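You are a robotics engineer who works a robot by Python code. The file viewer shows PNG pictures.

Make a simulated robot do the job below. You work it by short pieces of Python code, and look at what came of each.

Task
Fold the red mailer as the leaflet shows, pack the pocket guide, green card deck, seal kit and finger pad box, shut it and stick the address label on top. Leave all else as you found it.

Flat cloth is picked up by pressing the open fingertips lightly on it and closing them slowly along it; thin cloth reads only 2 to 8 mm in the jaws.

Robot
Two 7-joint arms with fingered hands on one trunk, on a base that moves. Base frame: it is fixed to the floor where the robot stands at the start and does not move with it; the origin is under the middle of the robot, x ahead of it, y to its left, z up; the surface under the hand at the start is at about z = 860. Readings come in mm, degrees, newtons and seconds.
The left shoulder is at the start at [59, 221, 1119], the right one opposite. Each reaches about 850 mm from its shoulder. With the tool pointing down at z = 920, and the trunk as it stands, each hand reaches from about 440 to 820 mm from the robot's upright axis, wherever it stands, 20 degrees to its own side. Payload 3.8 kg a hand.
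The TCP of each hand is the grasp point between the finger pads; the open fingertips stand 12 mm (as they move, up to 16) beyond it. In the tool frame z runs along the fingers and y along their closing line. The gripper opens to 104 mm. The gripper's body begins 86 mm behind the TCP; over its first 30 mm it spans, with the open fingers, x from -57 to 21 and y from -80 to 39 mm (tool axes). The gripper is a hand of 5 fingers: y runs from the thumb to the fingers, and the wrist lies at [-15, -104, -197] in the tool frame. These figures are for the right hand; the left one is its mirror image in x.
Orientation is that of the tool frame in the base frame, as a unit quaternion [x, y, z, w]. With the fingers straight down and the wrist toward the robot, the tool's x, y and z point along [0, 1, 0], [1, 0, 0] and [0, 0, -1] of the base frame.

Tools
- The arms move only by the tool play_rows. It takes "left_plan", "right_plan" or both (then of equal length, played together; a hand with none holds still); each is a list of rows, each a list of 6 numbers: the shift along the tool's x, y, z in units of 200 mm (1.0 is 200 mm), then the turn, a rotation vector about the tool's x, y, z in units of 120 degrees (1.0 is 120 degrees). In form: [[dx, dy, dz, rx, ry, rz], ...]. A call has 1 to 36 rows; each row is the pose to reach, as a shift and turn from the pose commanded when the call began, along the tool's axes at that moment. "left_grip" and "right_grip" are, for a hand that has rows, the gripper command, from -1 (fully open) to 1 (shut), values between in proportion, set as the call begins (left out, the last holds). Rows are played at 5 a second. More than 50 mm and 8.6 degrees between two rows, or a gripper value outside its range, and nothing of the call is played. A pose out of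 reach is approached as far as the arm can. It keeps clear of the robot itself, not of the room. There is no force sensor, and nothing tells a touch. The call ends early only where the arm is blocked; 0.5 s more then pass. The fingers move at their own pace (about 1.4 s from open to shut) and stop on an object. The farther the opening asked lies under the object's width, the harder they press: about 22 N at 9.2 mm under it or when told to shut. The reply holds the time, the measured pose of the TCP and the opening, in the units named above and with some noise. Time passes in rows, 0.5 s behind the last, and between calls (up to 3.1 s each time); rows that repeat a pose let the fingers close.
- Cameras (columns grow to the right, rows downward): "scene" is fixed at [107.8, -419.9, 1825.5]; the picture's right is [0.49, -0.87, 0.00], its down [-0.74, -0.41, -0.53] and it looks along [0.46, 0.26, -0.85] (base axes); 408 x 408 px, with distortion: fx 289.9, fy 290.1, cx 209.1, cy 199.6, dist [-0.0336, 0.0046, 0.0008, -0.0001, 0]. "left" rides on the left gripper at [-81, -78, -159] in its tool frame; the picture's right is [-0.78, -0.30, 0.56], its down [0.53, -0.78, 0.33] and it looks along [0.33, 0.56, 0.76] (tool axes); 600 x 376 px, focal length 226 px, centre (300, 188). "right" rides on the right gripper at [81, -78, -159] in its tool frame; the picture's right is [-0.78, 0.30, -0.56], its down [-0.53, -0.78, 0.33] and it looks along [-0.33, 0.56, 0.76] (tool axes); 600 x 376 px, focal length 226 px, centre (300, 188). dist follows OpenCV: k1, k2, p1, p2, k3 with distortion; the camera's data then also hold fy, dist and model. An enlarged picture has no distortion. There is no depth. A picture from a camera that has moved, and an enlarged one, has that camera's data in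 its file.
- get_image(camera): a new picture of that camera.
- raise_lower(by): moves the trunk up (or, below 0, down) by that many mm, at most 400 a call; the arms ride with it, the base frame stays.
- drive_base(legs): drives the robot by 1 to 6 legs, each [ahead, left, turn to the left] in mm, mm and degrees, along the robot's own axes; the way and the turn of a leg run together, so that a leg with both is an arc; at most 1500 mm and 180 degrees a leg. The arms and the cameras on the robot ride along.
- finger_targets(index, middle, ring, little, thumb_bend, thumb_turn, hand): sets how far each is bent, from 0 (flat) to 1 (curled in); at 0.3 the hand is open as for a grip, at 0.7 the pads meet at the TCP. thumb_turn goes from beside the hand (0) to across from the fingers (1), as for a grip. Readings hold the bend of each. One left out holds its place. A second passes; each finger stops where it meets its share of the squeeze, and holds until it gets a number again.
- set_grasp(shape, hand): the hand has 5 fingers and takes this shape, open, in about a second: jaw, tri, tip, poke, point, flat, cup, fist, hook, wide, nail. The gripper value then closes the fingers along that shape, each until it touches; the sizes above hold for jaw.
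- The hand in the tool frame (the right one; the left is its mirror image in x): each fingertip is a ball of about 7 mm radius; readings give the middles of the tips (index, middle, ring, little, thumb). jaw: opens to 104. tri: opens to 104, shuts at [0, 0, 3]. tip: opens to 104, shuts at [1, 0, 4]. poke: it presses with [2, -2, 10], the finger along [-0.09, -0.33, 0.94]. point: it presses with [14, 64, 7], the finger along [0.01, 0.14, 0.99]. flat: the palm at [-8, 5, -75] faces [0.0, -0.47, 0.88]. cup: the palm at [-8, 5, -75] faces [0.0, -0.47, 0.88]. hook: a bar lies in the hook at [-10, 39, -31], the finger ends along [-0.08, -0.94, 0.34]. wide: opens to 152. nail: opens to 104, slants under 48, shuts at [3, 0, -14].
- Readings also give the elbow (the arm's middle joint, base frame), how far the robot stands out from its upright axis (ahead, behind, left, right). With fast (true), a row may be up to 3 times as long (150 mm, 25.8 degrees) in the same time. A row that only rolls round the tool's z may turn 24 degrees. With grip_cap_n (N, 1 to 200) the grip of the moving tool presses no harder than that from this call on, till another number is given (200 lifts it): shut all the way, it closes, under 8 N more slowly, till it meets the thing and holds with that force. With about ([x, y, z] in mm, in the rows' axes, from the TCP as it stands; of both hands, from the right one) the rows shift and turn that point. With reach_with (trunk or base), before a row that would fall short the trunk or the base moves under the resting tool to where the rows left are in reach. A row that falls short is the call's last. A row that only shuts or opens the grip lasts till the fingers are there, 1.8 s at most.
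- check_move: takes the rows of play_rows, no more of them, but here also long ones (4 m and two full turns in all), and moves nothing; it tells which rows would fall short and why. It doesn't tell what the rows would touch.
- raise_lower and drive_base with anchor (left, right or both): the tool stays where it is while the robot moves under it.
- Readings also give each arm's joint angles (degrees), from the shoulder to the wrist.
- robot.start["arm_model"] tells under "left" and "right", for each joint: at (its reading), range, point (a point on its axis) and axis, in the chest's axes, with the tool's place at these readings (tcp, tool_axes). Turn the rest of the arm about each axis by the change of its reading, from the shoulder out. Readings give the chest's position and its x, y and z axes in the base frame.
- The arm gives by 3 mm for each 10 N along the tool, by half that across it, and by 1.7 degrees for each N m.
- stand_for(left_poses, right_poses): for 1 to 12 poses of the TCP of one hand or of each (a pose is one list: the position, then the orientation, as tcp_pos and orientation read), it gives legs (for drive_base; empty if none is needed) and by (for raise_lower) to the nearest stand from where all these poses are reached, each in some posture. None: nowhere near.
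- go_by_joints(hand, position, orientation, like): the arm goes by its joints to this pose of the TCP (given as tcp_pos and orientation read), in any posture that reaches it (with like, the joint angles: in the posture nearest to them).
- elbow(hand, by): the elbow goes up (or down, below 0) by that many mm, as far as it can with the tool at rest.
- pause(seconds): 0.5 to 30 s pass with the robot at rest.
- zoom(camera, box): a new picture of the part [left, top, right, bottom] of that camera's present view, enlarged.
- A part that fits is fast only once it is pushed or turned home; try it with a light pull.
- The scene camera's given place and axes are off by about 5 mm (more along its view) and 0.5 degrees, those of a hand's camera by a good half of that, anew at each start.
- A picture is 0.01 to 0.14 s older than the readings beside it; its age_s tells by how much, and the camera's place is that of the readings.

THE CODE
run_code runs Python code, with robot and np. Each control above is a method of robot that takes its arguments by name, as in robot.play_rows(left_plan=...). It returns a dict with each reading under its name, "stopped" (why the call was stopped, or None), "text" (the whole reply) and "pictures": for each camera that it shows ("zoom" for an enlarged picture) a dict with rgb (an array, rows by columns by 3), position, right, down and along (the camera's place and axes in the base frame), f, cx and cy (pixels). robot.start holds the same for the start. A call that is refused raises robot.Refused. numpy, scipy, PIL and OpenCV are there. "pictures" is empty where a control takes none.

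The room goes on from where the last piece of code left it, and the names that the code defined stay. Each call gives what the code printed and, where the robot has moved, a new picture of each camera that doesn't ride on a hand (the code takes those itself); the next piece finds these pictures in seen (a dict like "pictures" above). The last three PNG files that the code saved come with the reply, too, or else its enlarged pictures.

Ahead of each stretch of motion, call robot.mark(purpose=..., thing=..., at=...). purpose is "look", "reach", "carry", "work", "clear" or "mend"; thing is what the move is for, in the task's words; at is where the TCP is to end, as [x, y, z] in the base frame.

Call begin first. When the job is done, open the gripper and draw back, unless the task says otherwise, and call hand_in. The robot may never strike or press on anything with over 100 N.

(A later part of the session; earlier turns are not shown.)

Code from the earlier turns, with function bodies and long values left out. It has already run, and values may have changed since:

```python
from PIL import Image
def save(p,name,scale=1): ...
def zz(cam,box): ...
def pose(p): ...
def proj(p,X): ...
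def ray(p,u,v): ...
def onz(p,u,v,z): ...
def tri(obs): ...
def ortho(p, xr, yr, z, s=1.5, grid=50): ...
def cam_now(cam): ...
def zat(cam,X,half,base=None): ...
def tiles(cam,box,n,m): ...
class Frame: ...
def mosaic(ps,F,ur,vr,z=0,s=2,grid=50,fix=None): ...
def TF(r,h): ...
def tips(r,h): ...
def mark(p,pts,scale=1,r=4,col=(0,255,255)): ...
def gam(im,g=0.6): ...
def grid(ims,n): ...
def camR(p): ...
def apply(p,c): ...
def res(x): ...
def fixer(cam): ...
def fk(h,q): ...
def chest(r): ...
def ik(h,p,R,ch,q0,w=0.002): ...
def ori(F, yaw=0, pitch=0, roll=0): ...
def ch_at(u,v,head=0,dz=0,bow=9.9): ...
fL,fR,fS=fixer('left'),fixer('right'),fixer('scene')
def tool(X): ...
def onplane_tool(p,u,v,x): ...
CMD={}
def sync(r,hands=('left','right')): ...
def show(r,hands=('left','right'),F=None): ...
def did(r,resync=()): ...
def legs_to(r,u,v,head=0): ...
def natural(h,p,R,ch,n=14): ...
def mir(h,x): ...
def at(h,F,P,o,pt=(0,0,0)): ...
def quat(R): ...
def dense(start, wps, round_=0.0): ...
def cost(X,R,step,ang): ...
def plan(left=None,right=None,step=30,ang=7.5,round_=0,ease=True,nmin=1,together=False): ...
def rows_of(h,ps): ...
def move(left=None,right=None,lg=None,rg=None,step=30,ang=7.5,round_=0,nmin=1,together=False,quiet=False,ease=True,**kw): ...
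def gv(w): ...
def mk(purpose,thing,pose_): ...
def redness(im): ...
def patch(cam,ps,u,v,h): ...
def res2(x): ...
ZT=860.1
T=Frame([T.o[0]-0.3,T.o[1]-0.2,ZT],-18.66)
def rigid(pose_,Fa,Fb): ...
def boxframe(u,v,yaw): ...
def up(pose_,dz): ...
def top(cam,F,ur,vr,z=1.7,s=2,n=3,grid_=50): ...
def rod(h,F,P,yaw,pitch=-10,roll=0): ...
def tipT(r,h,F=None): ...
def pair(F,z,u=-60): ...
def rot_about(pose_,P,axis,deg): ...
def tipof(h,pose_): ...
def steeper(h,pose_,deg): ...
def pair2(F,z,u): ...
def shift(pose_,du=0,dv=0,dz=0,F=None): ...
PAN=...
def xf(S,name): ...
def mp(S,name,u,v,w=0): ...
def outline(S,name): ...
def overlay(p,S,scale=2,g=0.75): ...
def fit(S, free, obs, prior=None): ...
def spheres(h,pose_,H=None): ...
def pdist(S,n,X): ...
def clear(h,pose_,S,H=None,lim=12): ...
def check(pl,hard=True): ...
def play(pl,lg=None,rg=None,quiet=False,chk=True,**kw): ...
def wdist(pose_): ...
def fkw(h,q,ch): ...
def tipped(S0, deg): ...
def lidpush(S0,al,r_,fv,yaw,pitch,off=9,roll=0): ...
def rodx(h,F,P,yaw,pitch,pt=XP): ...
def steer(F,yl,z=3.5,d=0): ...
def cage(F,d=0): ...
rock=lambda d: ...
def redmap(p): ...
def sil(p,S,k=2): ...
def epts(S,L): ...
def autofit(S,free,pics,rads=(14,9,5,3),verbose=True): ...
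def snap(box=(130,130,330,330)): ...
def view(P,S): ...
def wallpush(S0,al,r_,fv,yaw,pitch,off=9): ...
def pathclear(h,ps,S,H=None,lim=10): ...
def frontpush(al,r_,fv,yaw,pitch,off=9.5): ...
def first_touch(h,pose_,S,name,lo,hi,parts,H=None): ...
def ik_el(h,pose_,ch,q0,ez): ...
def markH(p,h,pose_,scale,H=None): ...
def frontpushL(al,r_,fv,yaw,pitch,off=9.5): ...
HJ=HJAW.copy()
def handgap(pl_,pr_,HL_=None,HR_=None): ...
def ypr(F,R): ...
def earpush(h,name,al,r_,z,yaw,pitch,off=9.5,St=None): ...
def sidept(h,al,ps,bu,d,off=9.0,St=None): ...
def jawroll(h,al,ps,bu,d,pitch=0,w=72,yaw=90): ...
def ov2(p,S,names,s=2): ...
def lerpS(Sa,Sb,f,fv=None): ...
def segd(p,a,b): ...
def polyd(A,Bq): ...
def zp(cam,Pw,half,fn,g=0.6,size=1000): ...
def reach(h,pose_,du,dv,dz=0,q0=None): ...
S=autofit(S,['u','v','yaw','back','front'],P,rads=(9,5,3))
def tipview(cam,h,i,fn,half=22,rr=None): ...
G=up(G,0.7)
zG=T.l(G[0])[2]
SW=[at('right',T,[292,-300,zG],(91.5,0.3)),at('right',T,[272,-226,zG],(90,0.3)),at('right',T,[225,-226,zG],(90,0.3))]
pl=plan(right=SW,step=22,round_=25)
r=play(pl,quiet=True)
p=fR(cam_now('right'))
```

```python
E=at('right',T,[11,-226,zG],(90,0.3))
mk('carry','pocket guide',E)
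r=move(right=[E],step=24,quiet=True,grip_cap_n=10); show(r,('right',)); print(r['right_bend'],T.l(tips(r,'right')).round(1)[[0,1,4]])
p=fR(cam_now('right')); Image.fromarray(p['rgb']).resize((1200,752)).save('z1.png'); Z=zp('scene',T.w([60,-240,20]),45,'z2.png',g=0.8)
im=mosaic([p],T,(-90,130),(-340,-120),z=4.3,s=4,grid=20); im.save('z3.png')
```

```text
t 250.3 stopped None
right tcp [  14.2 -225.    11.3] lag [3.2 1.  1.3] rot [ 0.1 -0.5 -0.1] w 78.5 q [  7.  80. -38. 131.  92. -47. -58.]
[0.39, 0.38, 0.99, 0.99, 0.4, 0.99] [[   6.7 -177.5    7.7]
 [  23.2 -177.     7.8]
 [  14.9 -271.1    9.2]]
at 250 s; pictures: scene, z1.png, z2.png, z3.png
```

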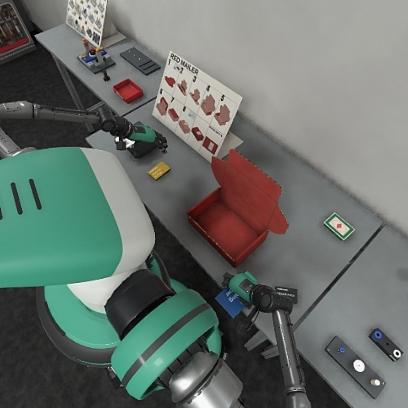

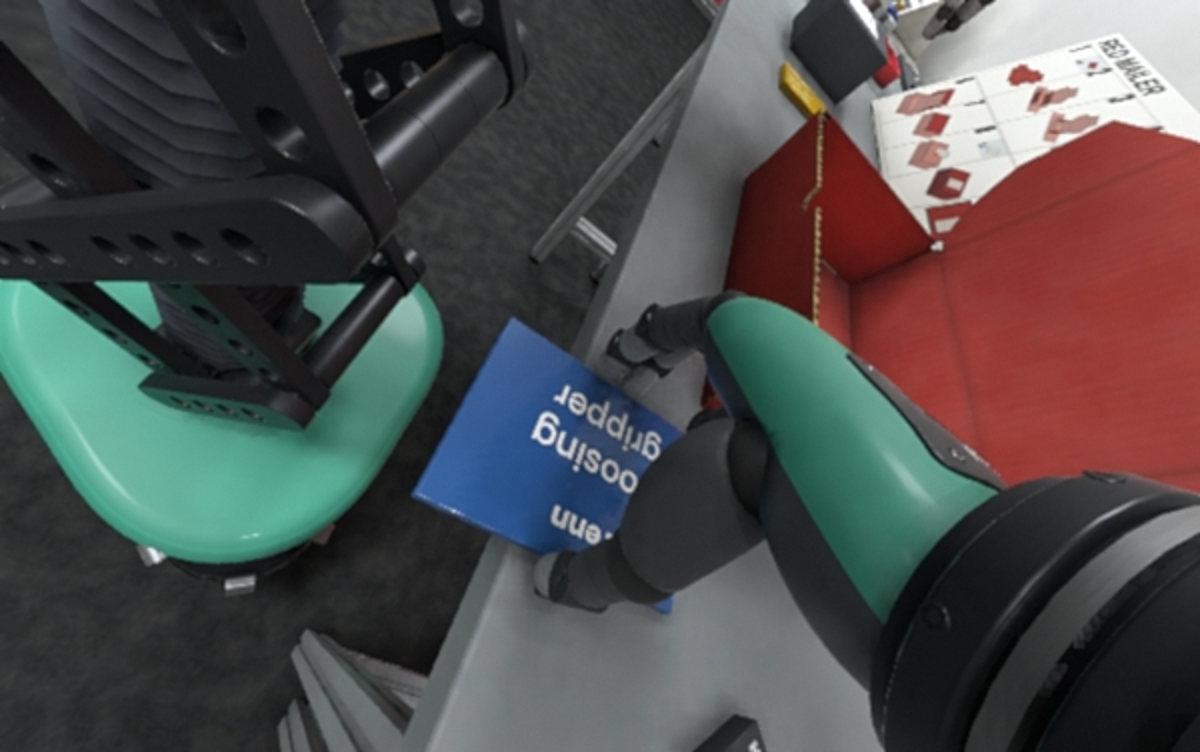

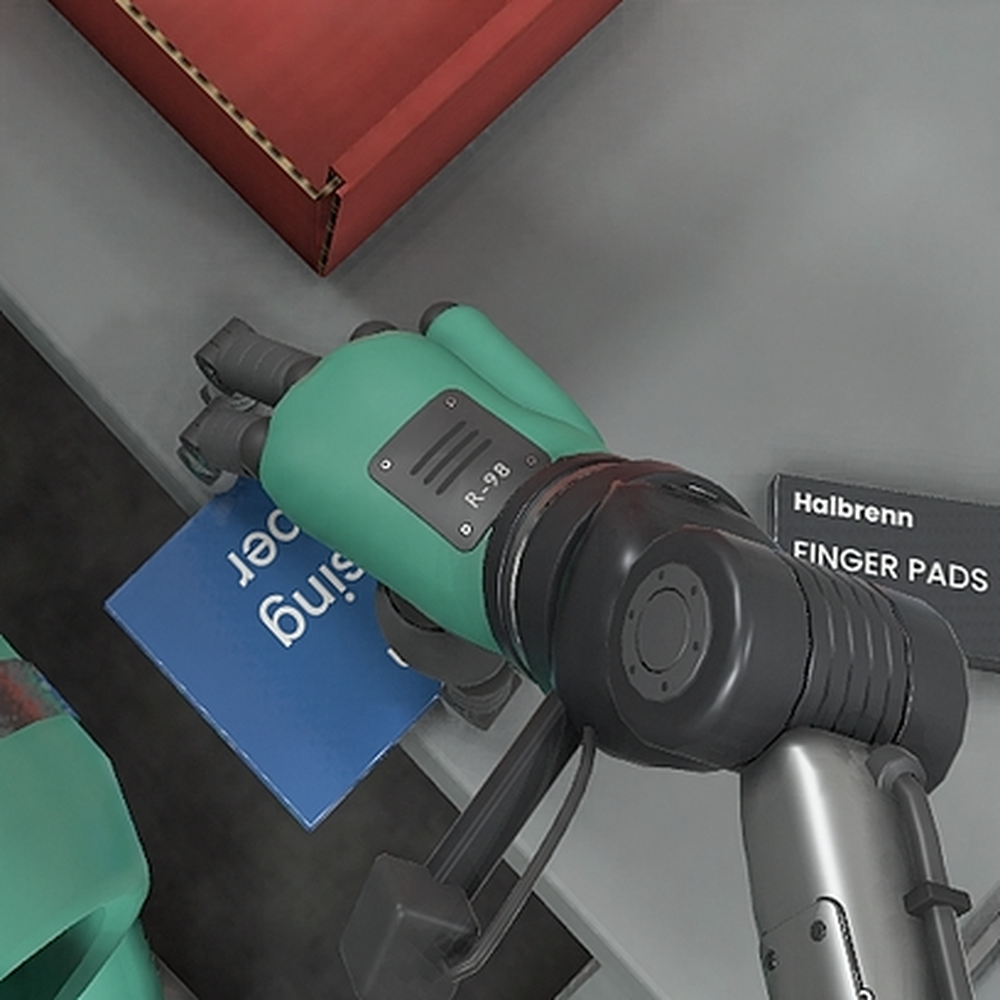

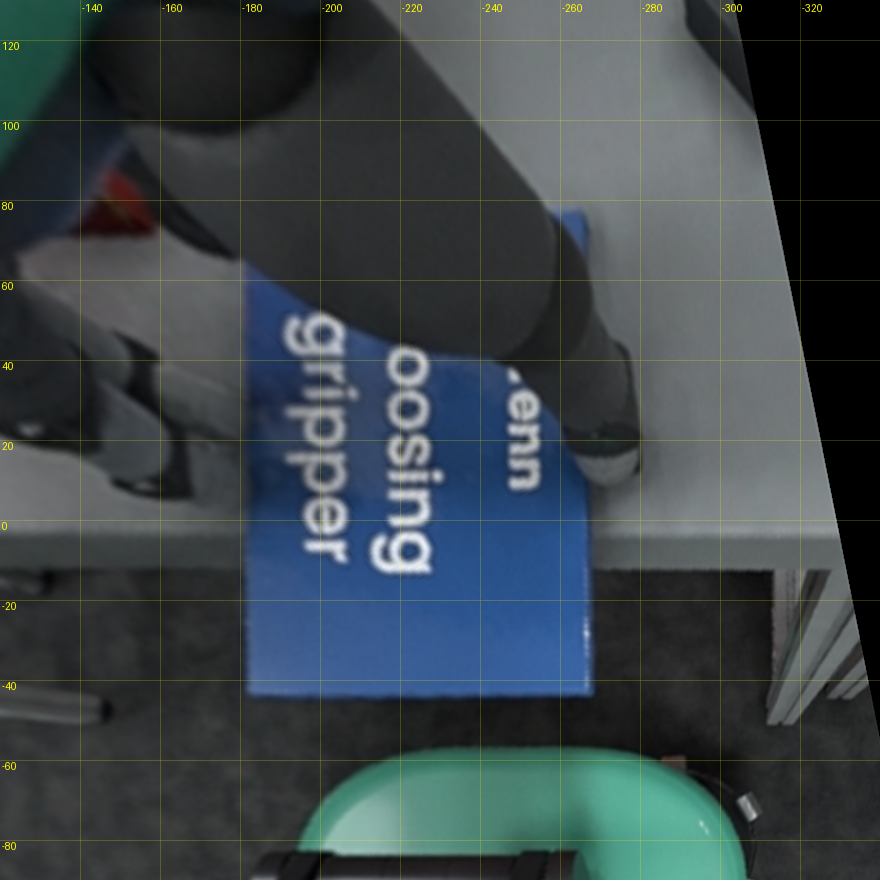

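```python
G=at('right',T,[-23,-224.5,4.8],(90,0.3))
pR=[up(E,2)]+plan(right=[up(E,4),up(G,8),G],step=14,round_=4)['right']
mk('reach','pocket guide',G)
r=play({'right':pR},rg=gv(100),quiet=True); show(r,('right',)); print(T.l(tips(r,'right')).round(1)[[0,1,4]])
p=fR(cam_now('right')); im=mosaic([p],T,(-90,130),(-340,-120),z=4.3,s=4,grid=20); im.save('z1.png')
```

```text
t 252.0 stopped None
right tcp [ -21.5 -224.3    2.2] lag [ 1.5  0.2 -2.6] rot [-0.2  0.   0. ] w 97.6 q [  2.  86. -40. 135.  90. -40. -57.]
[[ -29.7 -167.2   -0.7]
 [ -12.8 -166.9   -1.9]
 [ -21.8 -282.2    0.5]]
at 252 s; pictures: scene, z1.png
```

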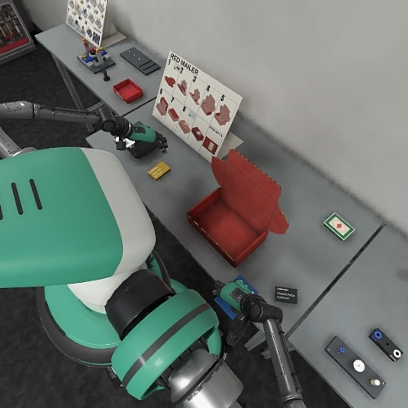

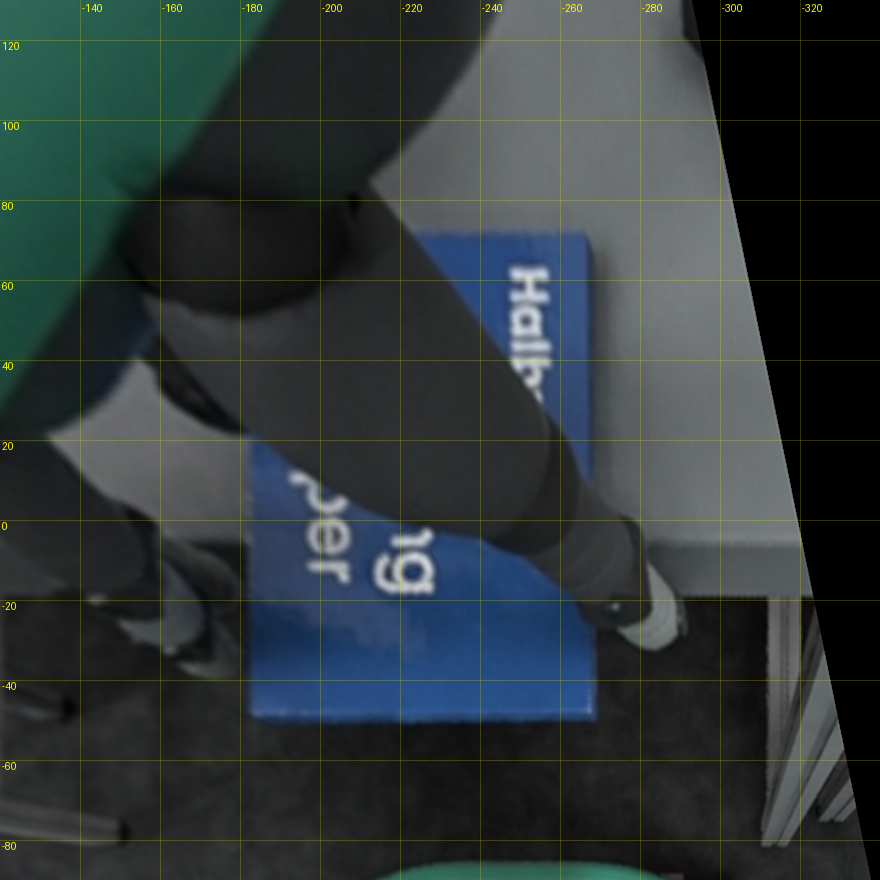

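```python
G=up(G,1.5)
r=play({'right':[G]*4},rg=1,grip_cap_n=14,quiet=True); show(r,('right',)); print(r['right_bend'],T.l(tips(r,'right')).round(1)[[0,1,4]])
mk('carry','pocket guide',shift(G,du=8,dz=22))
r=move(right=[up(G,8),shift(G,du=10,dz=22)],step=9,quiet=True); show(r,('right',)); print(r['right_bend'],T.l(tips(r,'right')).round(1)[[0,1,4]])
p=fR(cam_now('right')); Image.fromarray(p['rgb']).resize((1200,752)).save('z1.png'); Z=zp('scene',T.w([20,-225,20]),35,'z2.png',g=0.8)
```

```text
t 253.3 stopped None
right tcp [ -21.6 -226.1    4.5] lag [ 1.4 -1.6 -1.8] rot [-0.2  0.   0. ] w 84.2 q [  2.  86. -40. 136.  90. -40. -57.]
[0.37, 0.38, 0.97, 0.98, 0.39, 0.98] [[ -29.7 -178.1   -0.5]
 [ -13.6 -176.9    0.3]
 [ -22.4 -271.9    0.6]]
t 254.4 stopped None
right tcp [ -11.1 -225.3   26.6] lag [ 1.9 -0.8 -1.7] rot [-0.2  0.   0. ] w 82.8 q [  4.  88. -37. 137.  94. -42. -56.]
[0.38, 0.38, 1.0, 1.0, 0.39, 0.99] [[ -19.8 -177.2   23. ]
 [  -2.3 -178.1   22.3]
 [ -10.9 -271.    23.7]]
at 254 s; pictures: scene, z1.png, z2.png
```

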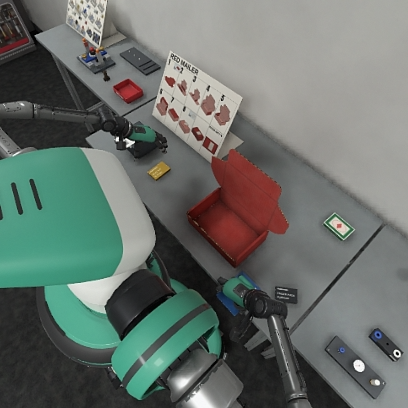

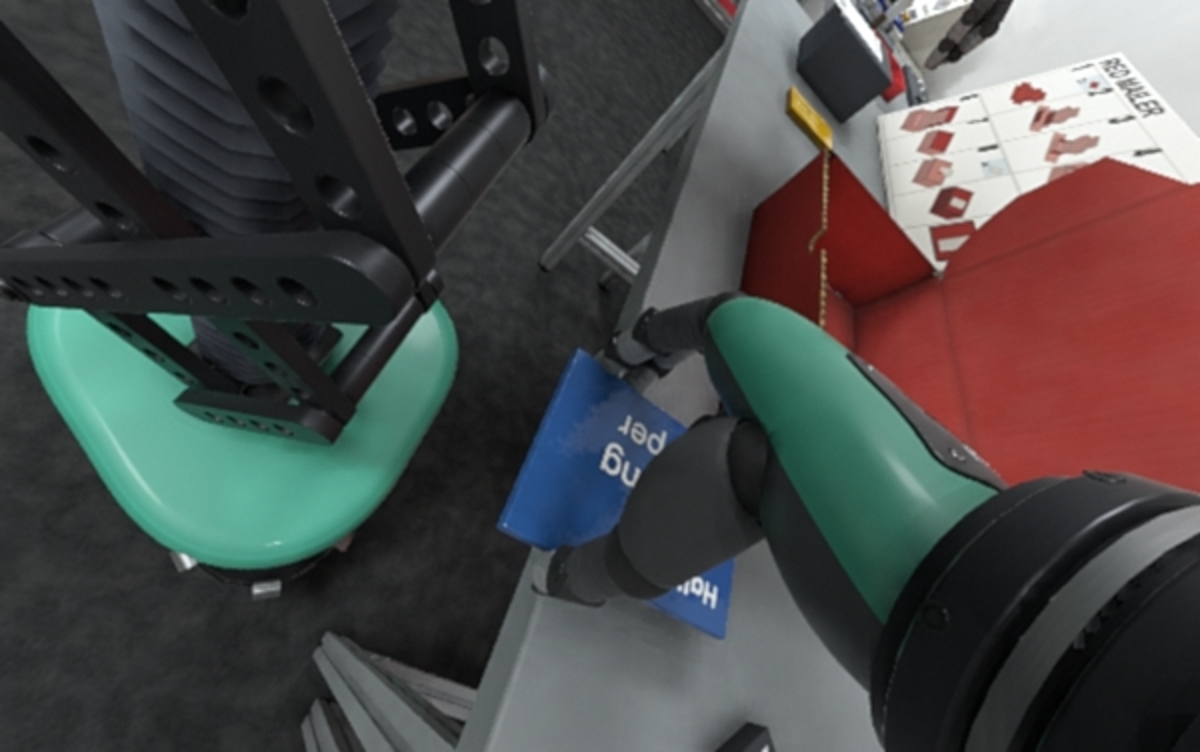

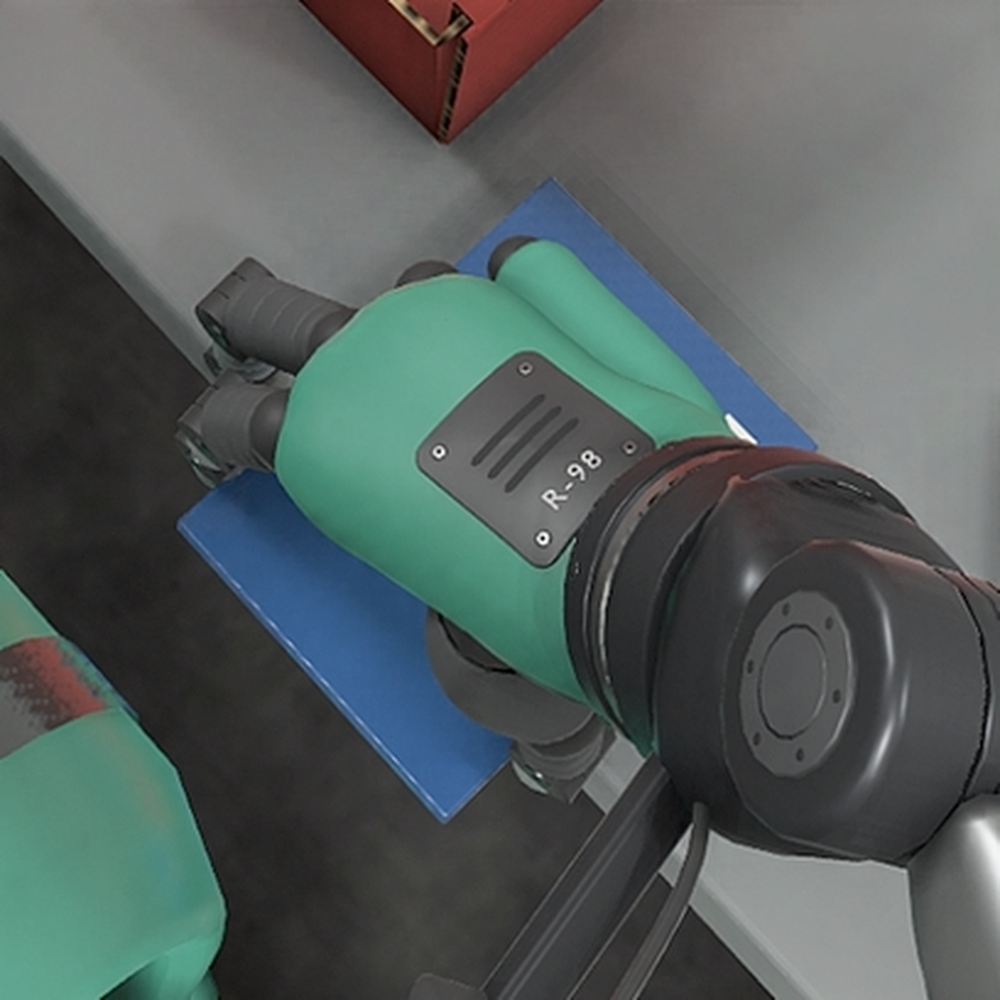

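```python
k=Z['rgb'].shape[1]/1000
for nm,a,b in [('far R',(724,637),(817,447)),('near R',(502,526),(444,818)),('near L',(580,349),(179,524))]:
    X,e=tri([(p,a[0]/2,a[1]/2),(Z,b[0]*k,b[1]*k)]); print(nm,T.l(X).round(1),np.round(e,1))
print([T.l(onz(p,724/2,637/2,ZT+z)).round(1) for z in (10,20,28)],[T.l(onz(p,502/2,526/2,ZT+z)).round(1) for z in (28,)])
```

```text
far R [  80.4 -265.2   23. ] [1. 1.]
near R [ -38.7 -265.2   26.6] [0.5 0.5]
near L [ -39.3 -182.3   30.4] [0.3 0.3]
[array([  94.1, -261.1,   10. ]), array([  83.4, -263.5,   20. ]), array([  74.9, -265.4,   28. ])] [array([ -39.5, -265.1,   28. ])]
at 254 s; pictures: none, as the robot has not moved
```

```python
BX=boxframe(S['u'],S['v'],S['yaw']); S['front']=87.4
PG=at('right',BX,[-29,-31,16],(90,0.3))
CW=[at('right',T,[25,-222,100],(90,0.3)),at('right',BX,[-45,-125,120],(90,0.3)),up(PG,98),up(PG,30),PG]
pl=plan(right=CW,step=30,round_=28)
def itemclear(ps,rel,S,lim=12):
    out={}
    for i,(pp,R) in enumerate(ps):
        X=rel@R.T+pp
        for n in PAN:
            d=pdist(S,n,X).min()
            if d<lim and (n not in out or d<out[n][0]): out[n]=(round(float(d),1),i)
    return out
def relbox(pose_,cu,cv,zb,yaw,L,Wd,Hh):
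    F=boxframe(cu,cv,yaw); g=np.array([[a*L/2,b*Wd/2,zb+c*Hh] for a in np.linspace(-1,1,9) for b in np.linspace(-1,1,7) for c in (0,1)])
    return (F.w(g)-pose_[0])@pose_[1]
relG=relbox(TF(r,'right'),21,-224,17.5,0,119.5,84,10)
print(len(pl['right']),itemclear(pl['right'],relG,S),pathclear('right',pl['right'],S,HJ))
mk('carry','pocket guide',PG)
r=play(pl,quiet=True); show(r,('right',))
P=snap((140,130,340,330)); view(P,S)
```

```text
14 {'base': (4.7, 13)} {'base': (2.7, 17, 13), 'table': (4.8, 17, 13)}
t 257.6 stopped None
right tcp [122.1 -66.6  13.2] lag [ 0.8 -0.2 -2.8] rot [ 0.   0.1 -0.1] w 82.9 q [ 34.  37. -52. 109.  70. -68. -40.]
at 258 s; pictures: scene, z1.png, z2.png, z3.png
```

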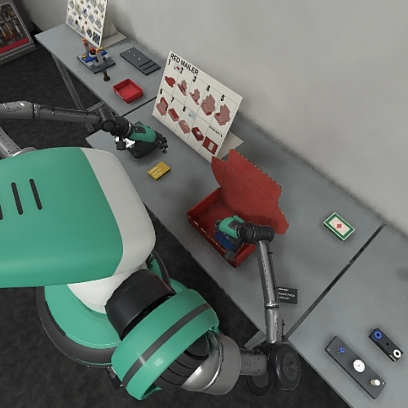

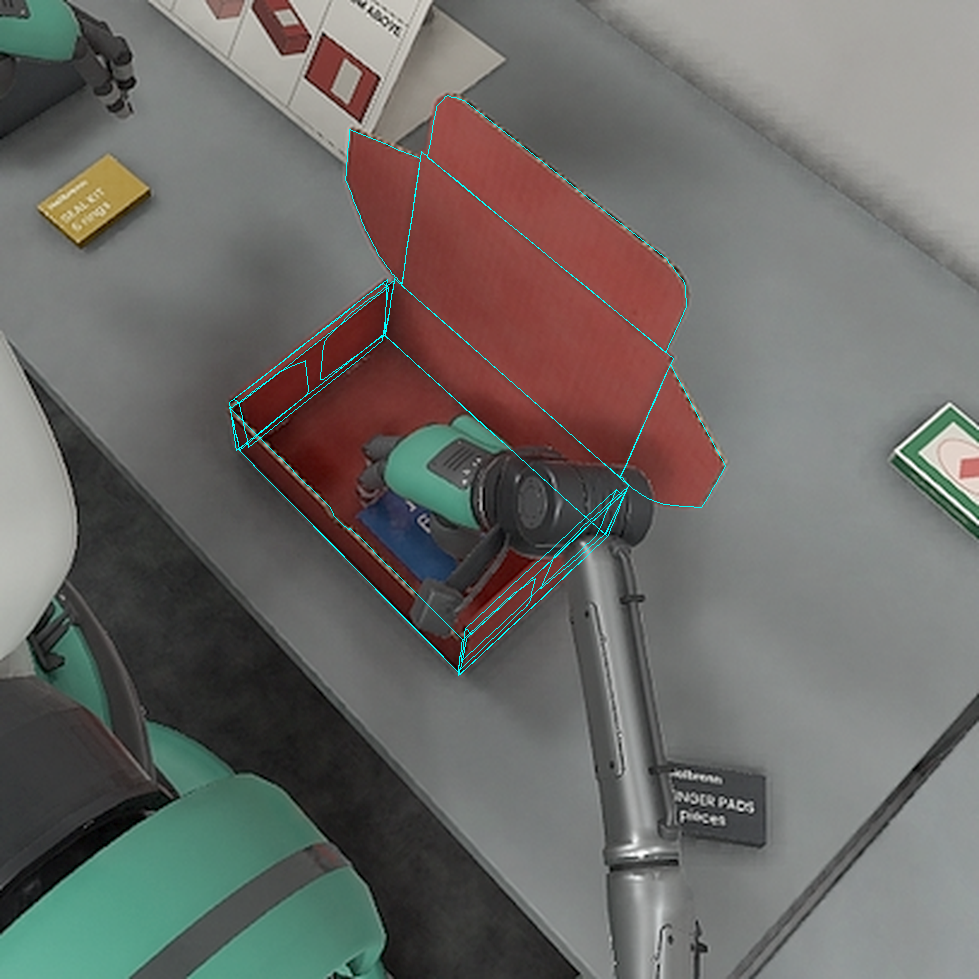

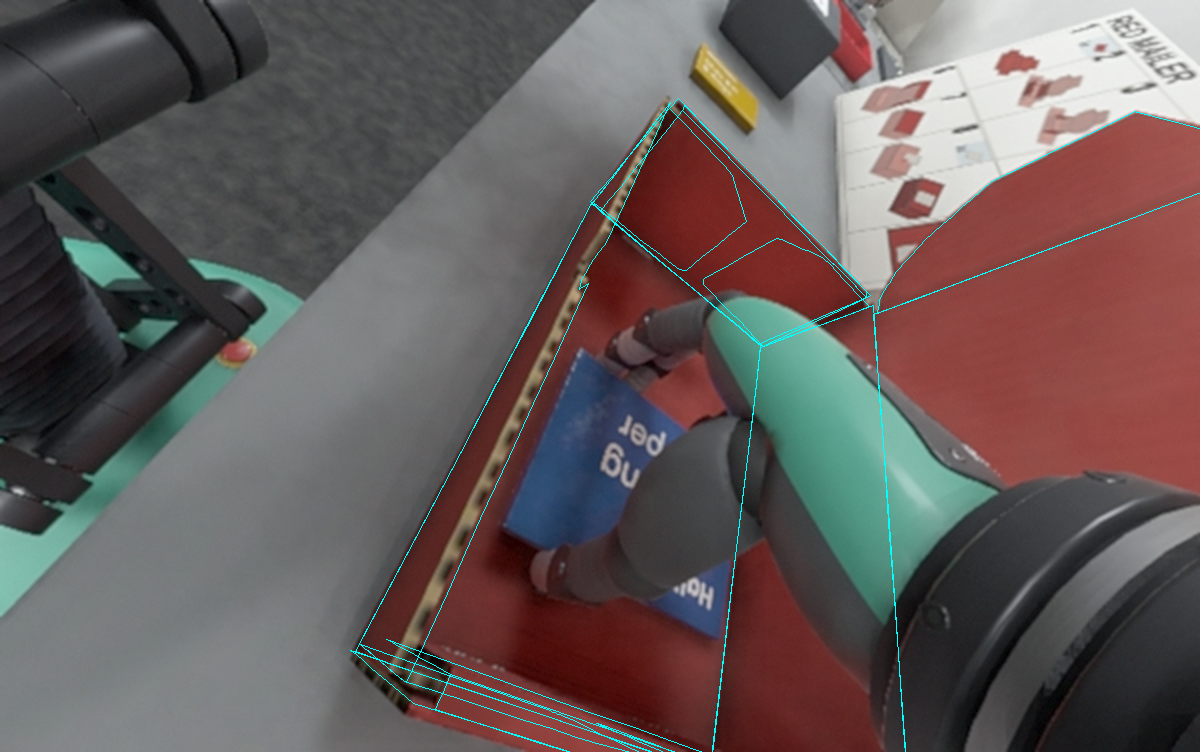

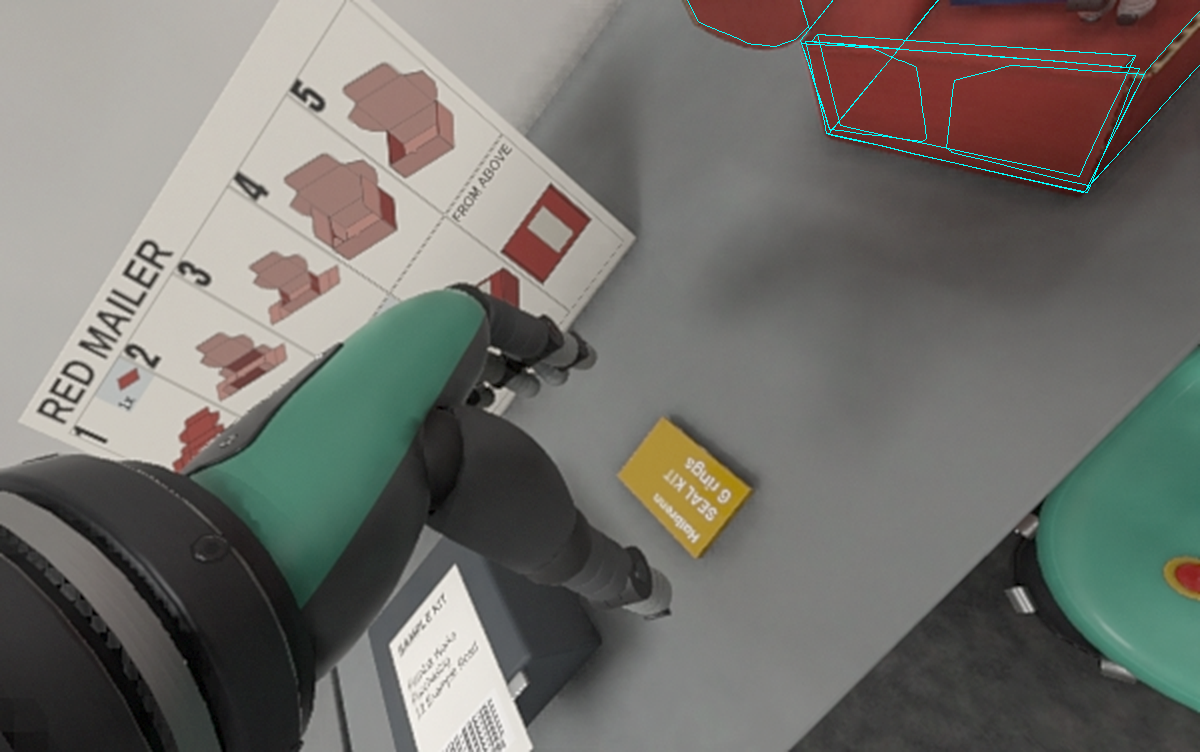

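```python
GD=at('right',T,[463,-305,12.5],(-3,0)); GS=at('left',T,[133.5,343,11.5],(3.7,0))
RW=[up(PG,95),at('right',T,[130,-200,125],(70,0)),at('right',T,[230,-320,110],(35,0)),at('right',T,[420,-308,70],(2,0)),up(GD,40)]
pR=[CMD['right']]+plan(right=RW,step=46,ang=8.3,round_=35)['right']
pL=plan(left=[up(GS,70),up(GS,38)],step=20,round_=20,nmin=len(pR))['left']
pl={'right':pR,'left':pL}
print(len(pR),len(pL),pathclear('right',pR[2:],S,HJ,lim=15),check(pl,False))
mk('reach','green card deck',GD)
r=play(pl,rg=gv(98),lg=gv(98),quiet=True); show(r)
P=snap((140,130,340,330)); Image.fromarray(P[0]['rgb']).resize((980,980)).save('z1.png')
mosaic([P[1]],T,(390,540),(-390,-220),z=17.5,s=5,grid=20).save('z2.png'); mosaic([P[2]],T,(60,210),(270,420),z=10,s=5,grid=20).save('z3.png')
```

```text
17 17 {'flapR': (1.5, 12, 5)} True
t 261.5 stopped None
left tcp [133.  342.1  50.2] lag [-0.5 -0.9  0.7] rot [-0.3  0.2 -0.4] w 97.4 q [ 31. 101. -60. 126.  41. -33.  62.]
right tcp [ 463.8 -305.    49.7] lag [ 0.8  0.  -2.8] rot [0.  0.  0.1] w 97.0 q [ 62.  21. -41.  44.  35. -55.  15.]
at 261 s; pictures: scene, z1.png, z2.png, z3.png
```

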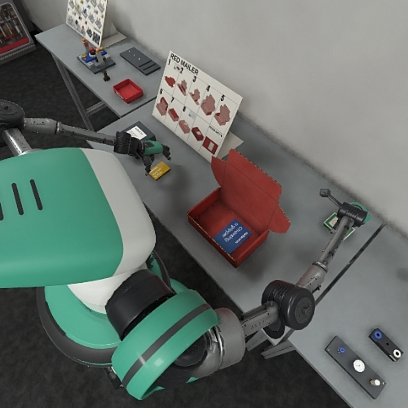

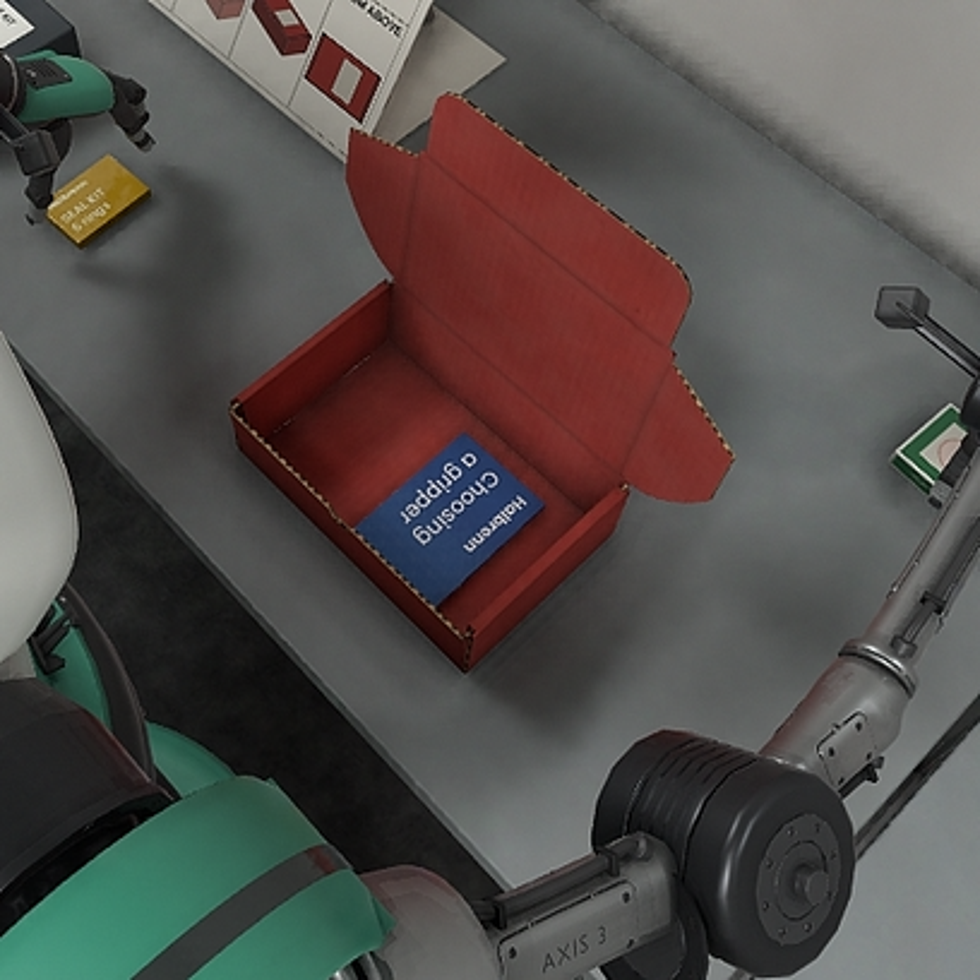

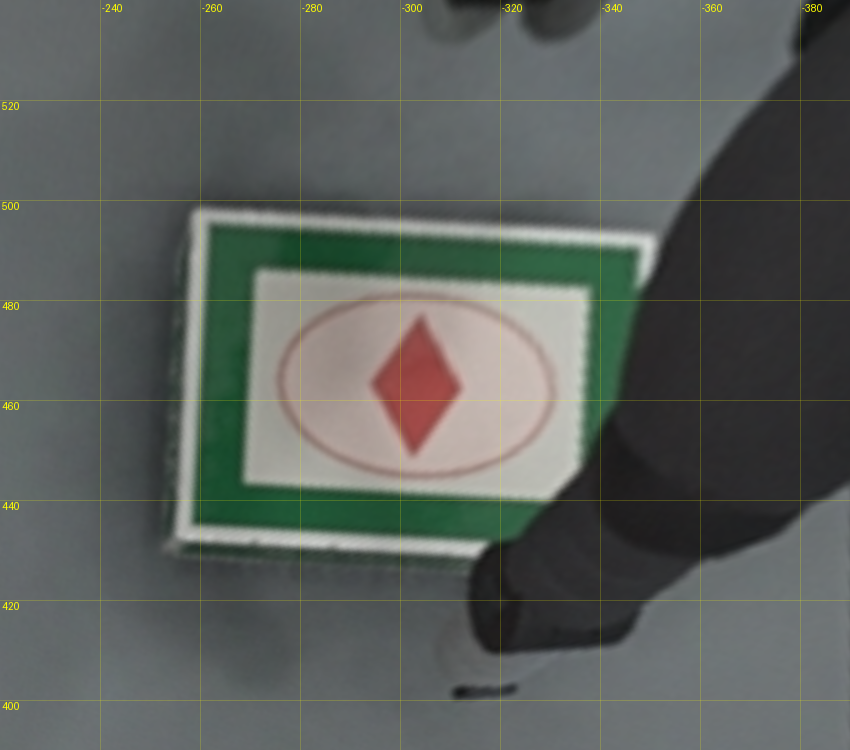

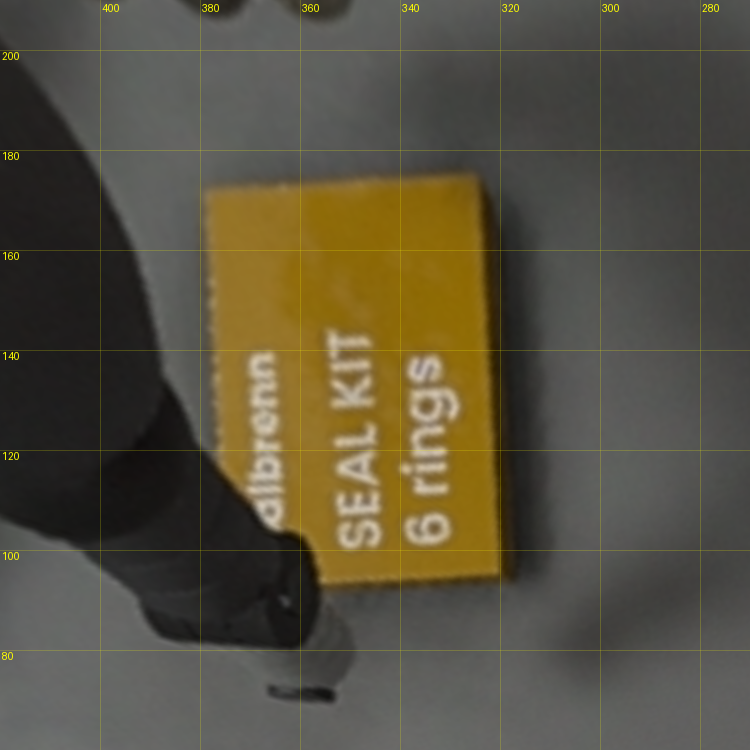

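```python
S=autofit(S,['u','v','yaw','back','flapR'],P[:1],rads=(5,3))
GD=at('right',T,[462.5,-303.5,15],(-3,0)); GS=at('left',T,[133,345,12],(3.5,0))
mk('reach','green card deck and seal kit',GD)
r=move(right=[GD],left=[GS],step=18,rg=gv(84),lg=gv(94),quiet=True)
r=play({'right':[GD]*4,'left':[GS]*4},rg=1,lg=1,grip_cap_n=16,quiet=True); show(r)
print(r['right_bend'],T.l(tips(r,'right')).round(1)[[0,1,4]]); print(r['left_bend'],T.l(tips(r,'left')).round(1))
```

```text
n 223 med 0.66 {'u': (151.2, 0.2), 'v': (-36.9, 0.2), 'yaw': (0.9, 0.1), 'back': (84.3, 0.1), 'flapR': (12.0, 0.9)}
t 264.9 stopped None
left tcp [133.8 345.   11. ] lag [ 0.8  0.  -1. ] rot [-0.4  0.3 -0.2] w 77.5 q [ 29.  97. -63. 122.  33. -31.  66.]
right tcp [ 464.2 -303.9   13.6] lag [ 1.7 -0.4 -1.4] rot [-0.1 -0.1  0.1] w 61.4 q [ 61.  18. -41.  37.  35. -49.  14.]
[0.48, 0.48, 0.99, 1.0, 0.45, 0.99] [[ 499.4 -297.4   10. ]
 [ 498.9 -315.2    8.7]
 [ 425.  -301.6   11.4]]
[0.37, 0.39, 0.4, 0.44, 0.44, 0.99] [[182.  342.6   4.8]
 [180.2 358.5   6.7]
 [179.7 376.   10.8]
 [174.1 389.6  23. ]
 [ 91.9 341.5   8.6]]
at 265 s; pictures: scene
```

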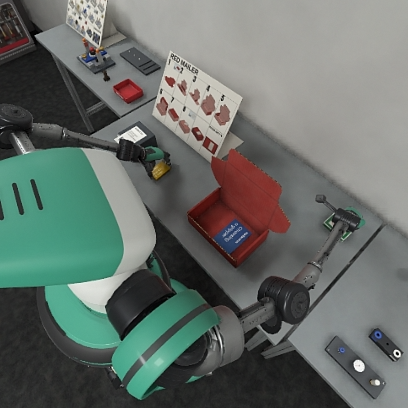

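```python
BX=boxframe(S['u'],S['v'],S['yaw'])
relD=relbox(TF(r,'right'),463,-303.3,-1,-3,66,93,20); relS=relbox(TF(r,'left'),133.5,347.5,-1,3.4,80,55,14)
PD=at('right',BX,[3,-30,25],(0,0))
RW=[up(GD,55),at('right',T,[270,-305,118],(0,0)),at('right',T,[130,-262,122],(0,0)),at('right',BX,[-14,-70,118],(0,0)),up(PD,70),up(PD,22),PD]
pR=plan(right=RW,step=42,round_=35)['right']
WL=at('left',T,[135,250,118],(0,0))
pL=plan(left=[up(GS,70),WL],step=25,round_=30,nmin=len(pR))['left']
pl={'right':pR,'left':pL}
c1=itemclear(pR,relD,S); c2=pathclear('right',pR,S,HJ); print(len(pR),c1,c2,min(handgap(a,b,HJ,HJ) for a,b in zip(pL,pR)))
assert all(v[0]>6 for k_,v in {**c1,**c2}.items() if k_ not in('base','table'))
mk('carry','green card deck',PD)
r=play(pl,quiet=True); show(r)
P=snap((140,130,340,330)); view(P,S)
```

```text
17 {'base': (8.2, 16)} {} 128.0
t 268.9 stopped None
left tcp [134.3 247.7 119.1] lag [-0.7 -2.3  1.1] rot [0.1 0.1 0.3] w 78.7 q [ 34.  96. -48. 139.  48. -53.  61.]
right tcp [155.2 -67.2  24.4] lag [ 0.5 -0.3 -0.6] rot [-0.1 -0.1  0.1] w 61.0 q [ 32.  29. -62. 119.   6. -90.  65.]
at 269 s; pictures: scene, z1.png, z2.png, z3.png
```

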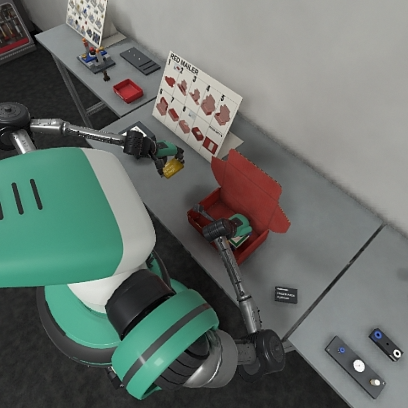

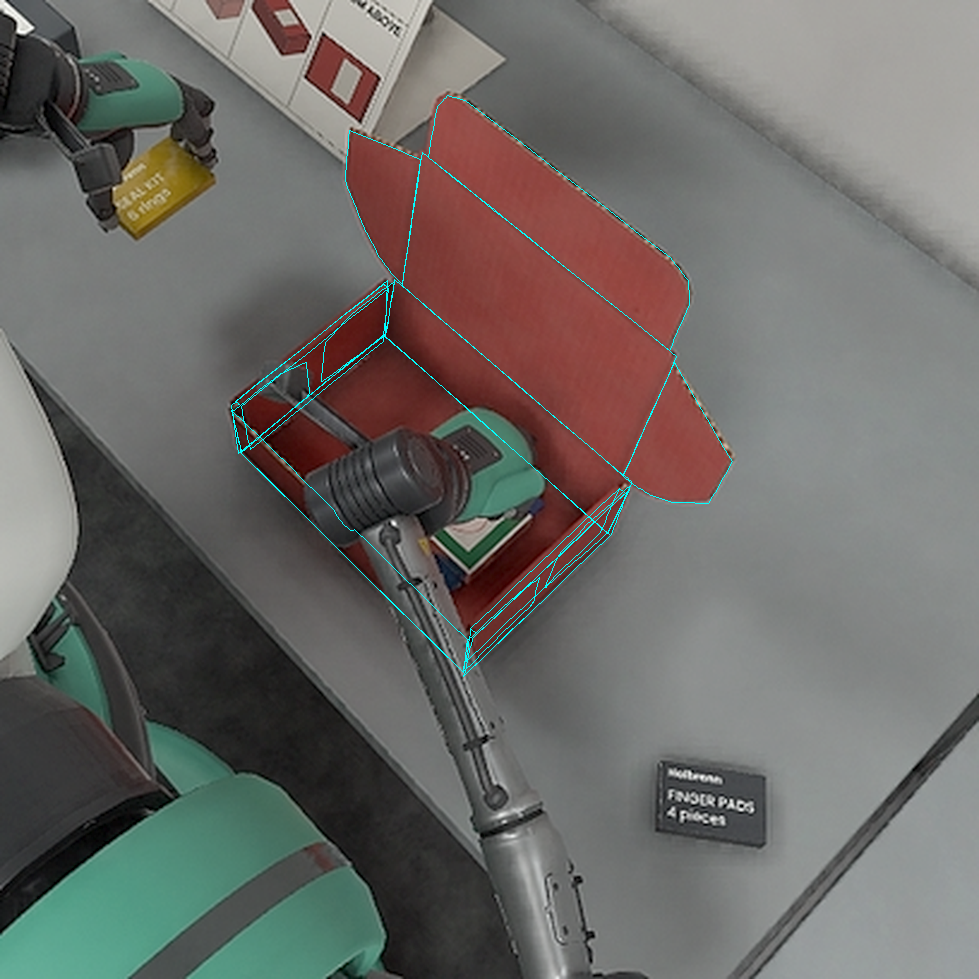

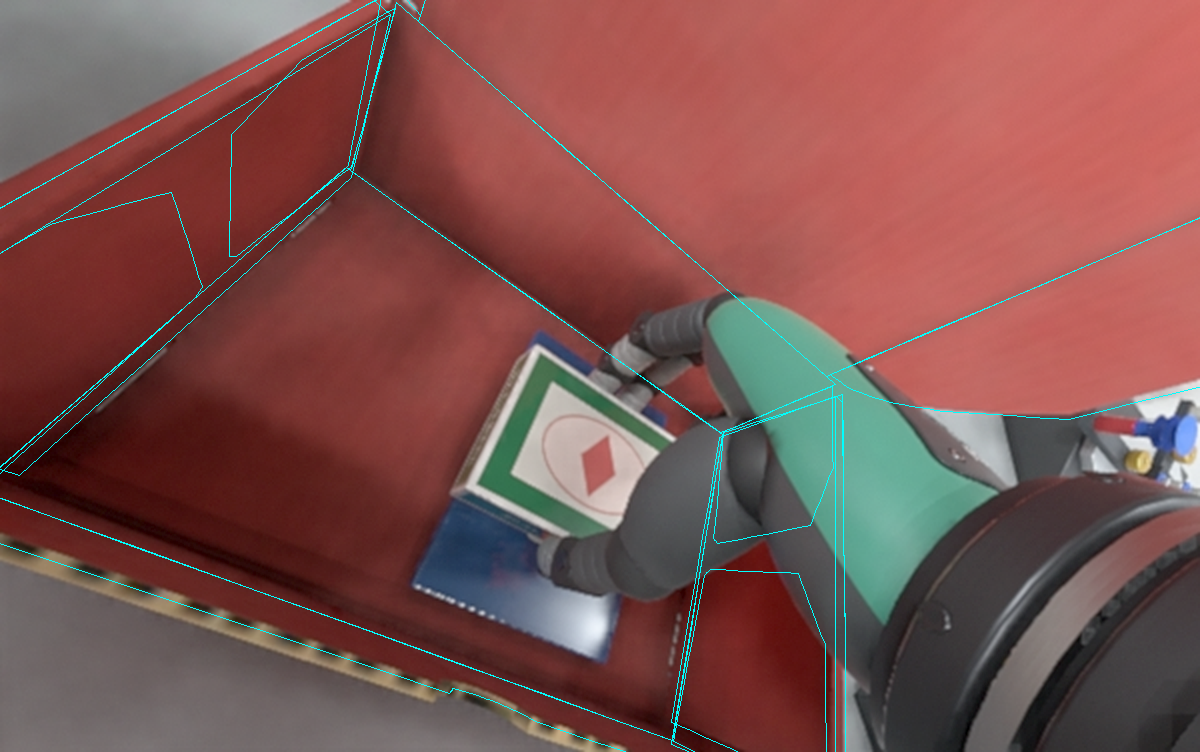

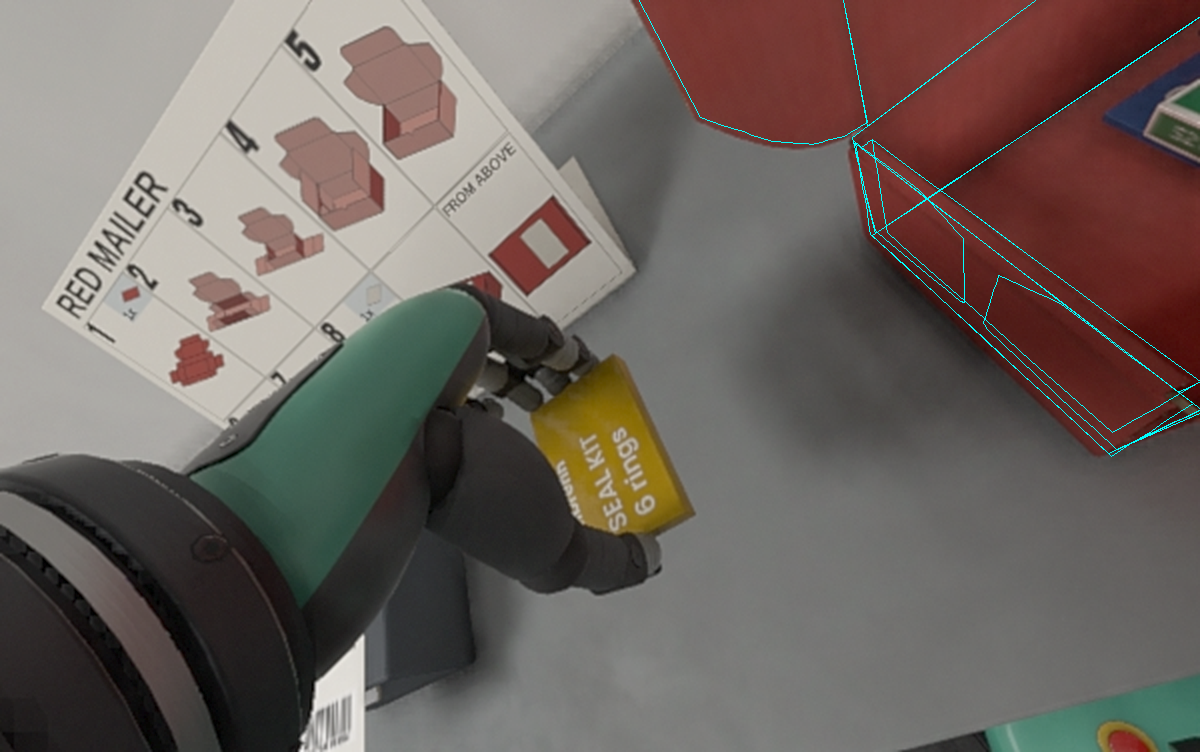

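```python
GP=at('right',T,[131,-330,13.5],(39,0))
RW=[up(PD,92),at('right',T,[128,-215,122],(20,0)),at('right',T,[130,-320,85],(37,0)),up(GP,38)]
pR=[CMD['right']]+plan(right=RW,step=38,round_=30)['right']
PS=at('left',BX,[0,48,15.5],(0,0))
pL=plan(left=[at('left',BX,[-8,75,118],(0,0)),up(PS,80),up(PS,22),PS],step=30,round_=25)['left']
n0=3; N=max(len(pR),n0+len(pL)); pL=[CMD['left']]*n0+pL+[pL[-1]]*(N-n0-len(pL)); pR=pR+[pR[-1]]*(N-len(pR))
pl={'right':pR,'left':pL}
c1=itemclear(pL,relS,S); c2=pathclear('left',pL,S,HJ); c3=pathclear('right',pR,S,HJ); gaps=[handgap(a,b,HJ,HJ) for a,b in zip(pL,pR)]; print(N,c1,c2,c3,gaps)
```

```text
15 {'base': (1.1, 14)} {'base': (2.4, 17, 14), 'table': (4.5, 17, 14)} {} [np.float64(138.0), np.float64(127.0), np.float64(115.0), np.float64(112.0), np.float64(127.0), np.float64(144.0), np.float64(162.0), np.float64(181.0), np.float64(199.0), np.float64(217.0), np.float64(222.0), np.float64(213.0), np.float64(209.0), np.float64(210.0), np.float64(212.0)]
at 269 s; pictures: none, as the robot has not moved
```

```python
mk('carry','seal kit',PS)
r=play(pl,rg=gv(78),quiet=True); show(r)
P=snap((140,130,340,330)); view(P,S)
mosaic([P[1]],T,(60,210),(-405,-255),z=15.5,s=5,grid=20).save('z2.png')
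```

```text
t 273.2 stopped None
left tcp [151.    9.4  15.9] lag [ 0.5 -1.7  0.4] rot [ 0.1  0.1 -0.1] w 79.9 q [ 39.  37. -69. 122.  12. -87.  73.]
right tcp [ 130.8 -328.1   50.2] lag [-0.2  1.9 -1.3] rot [0.1 0.2 0. ] w 77.8 q [  7.  94. -32. 124.  81. -28.  -6.]
at 273 s; pictures: scene, z1.png, z3.png, z2.png
```

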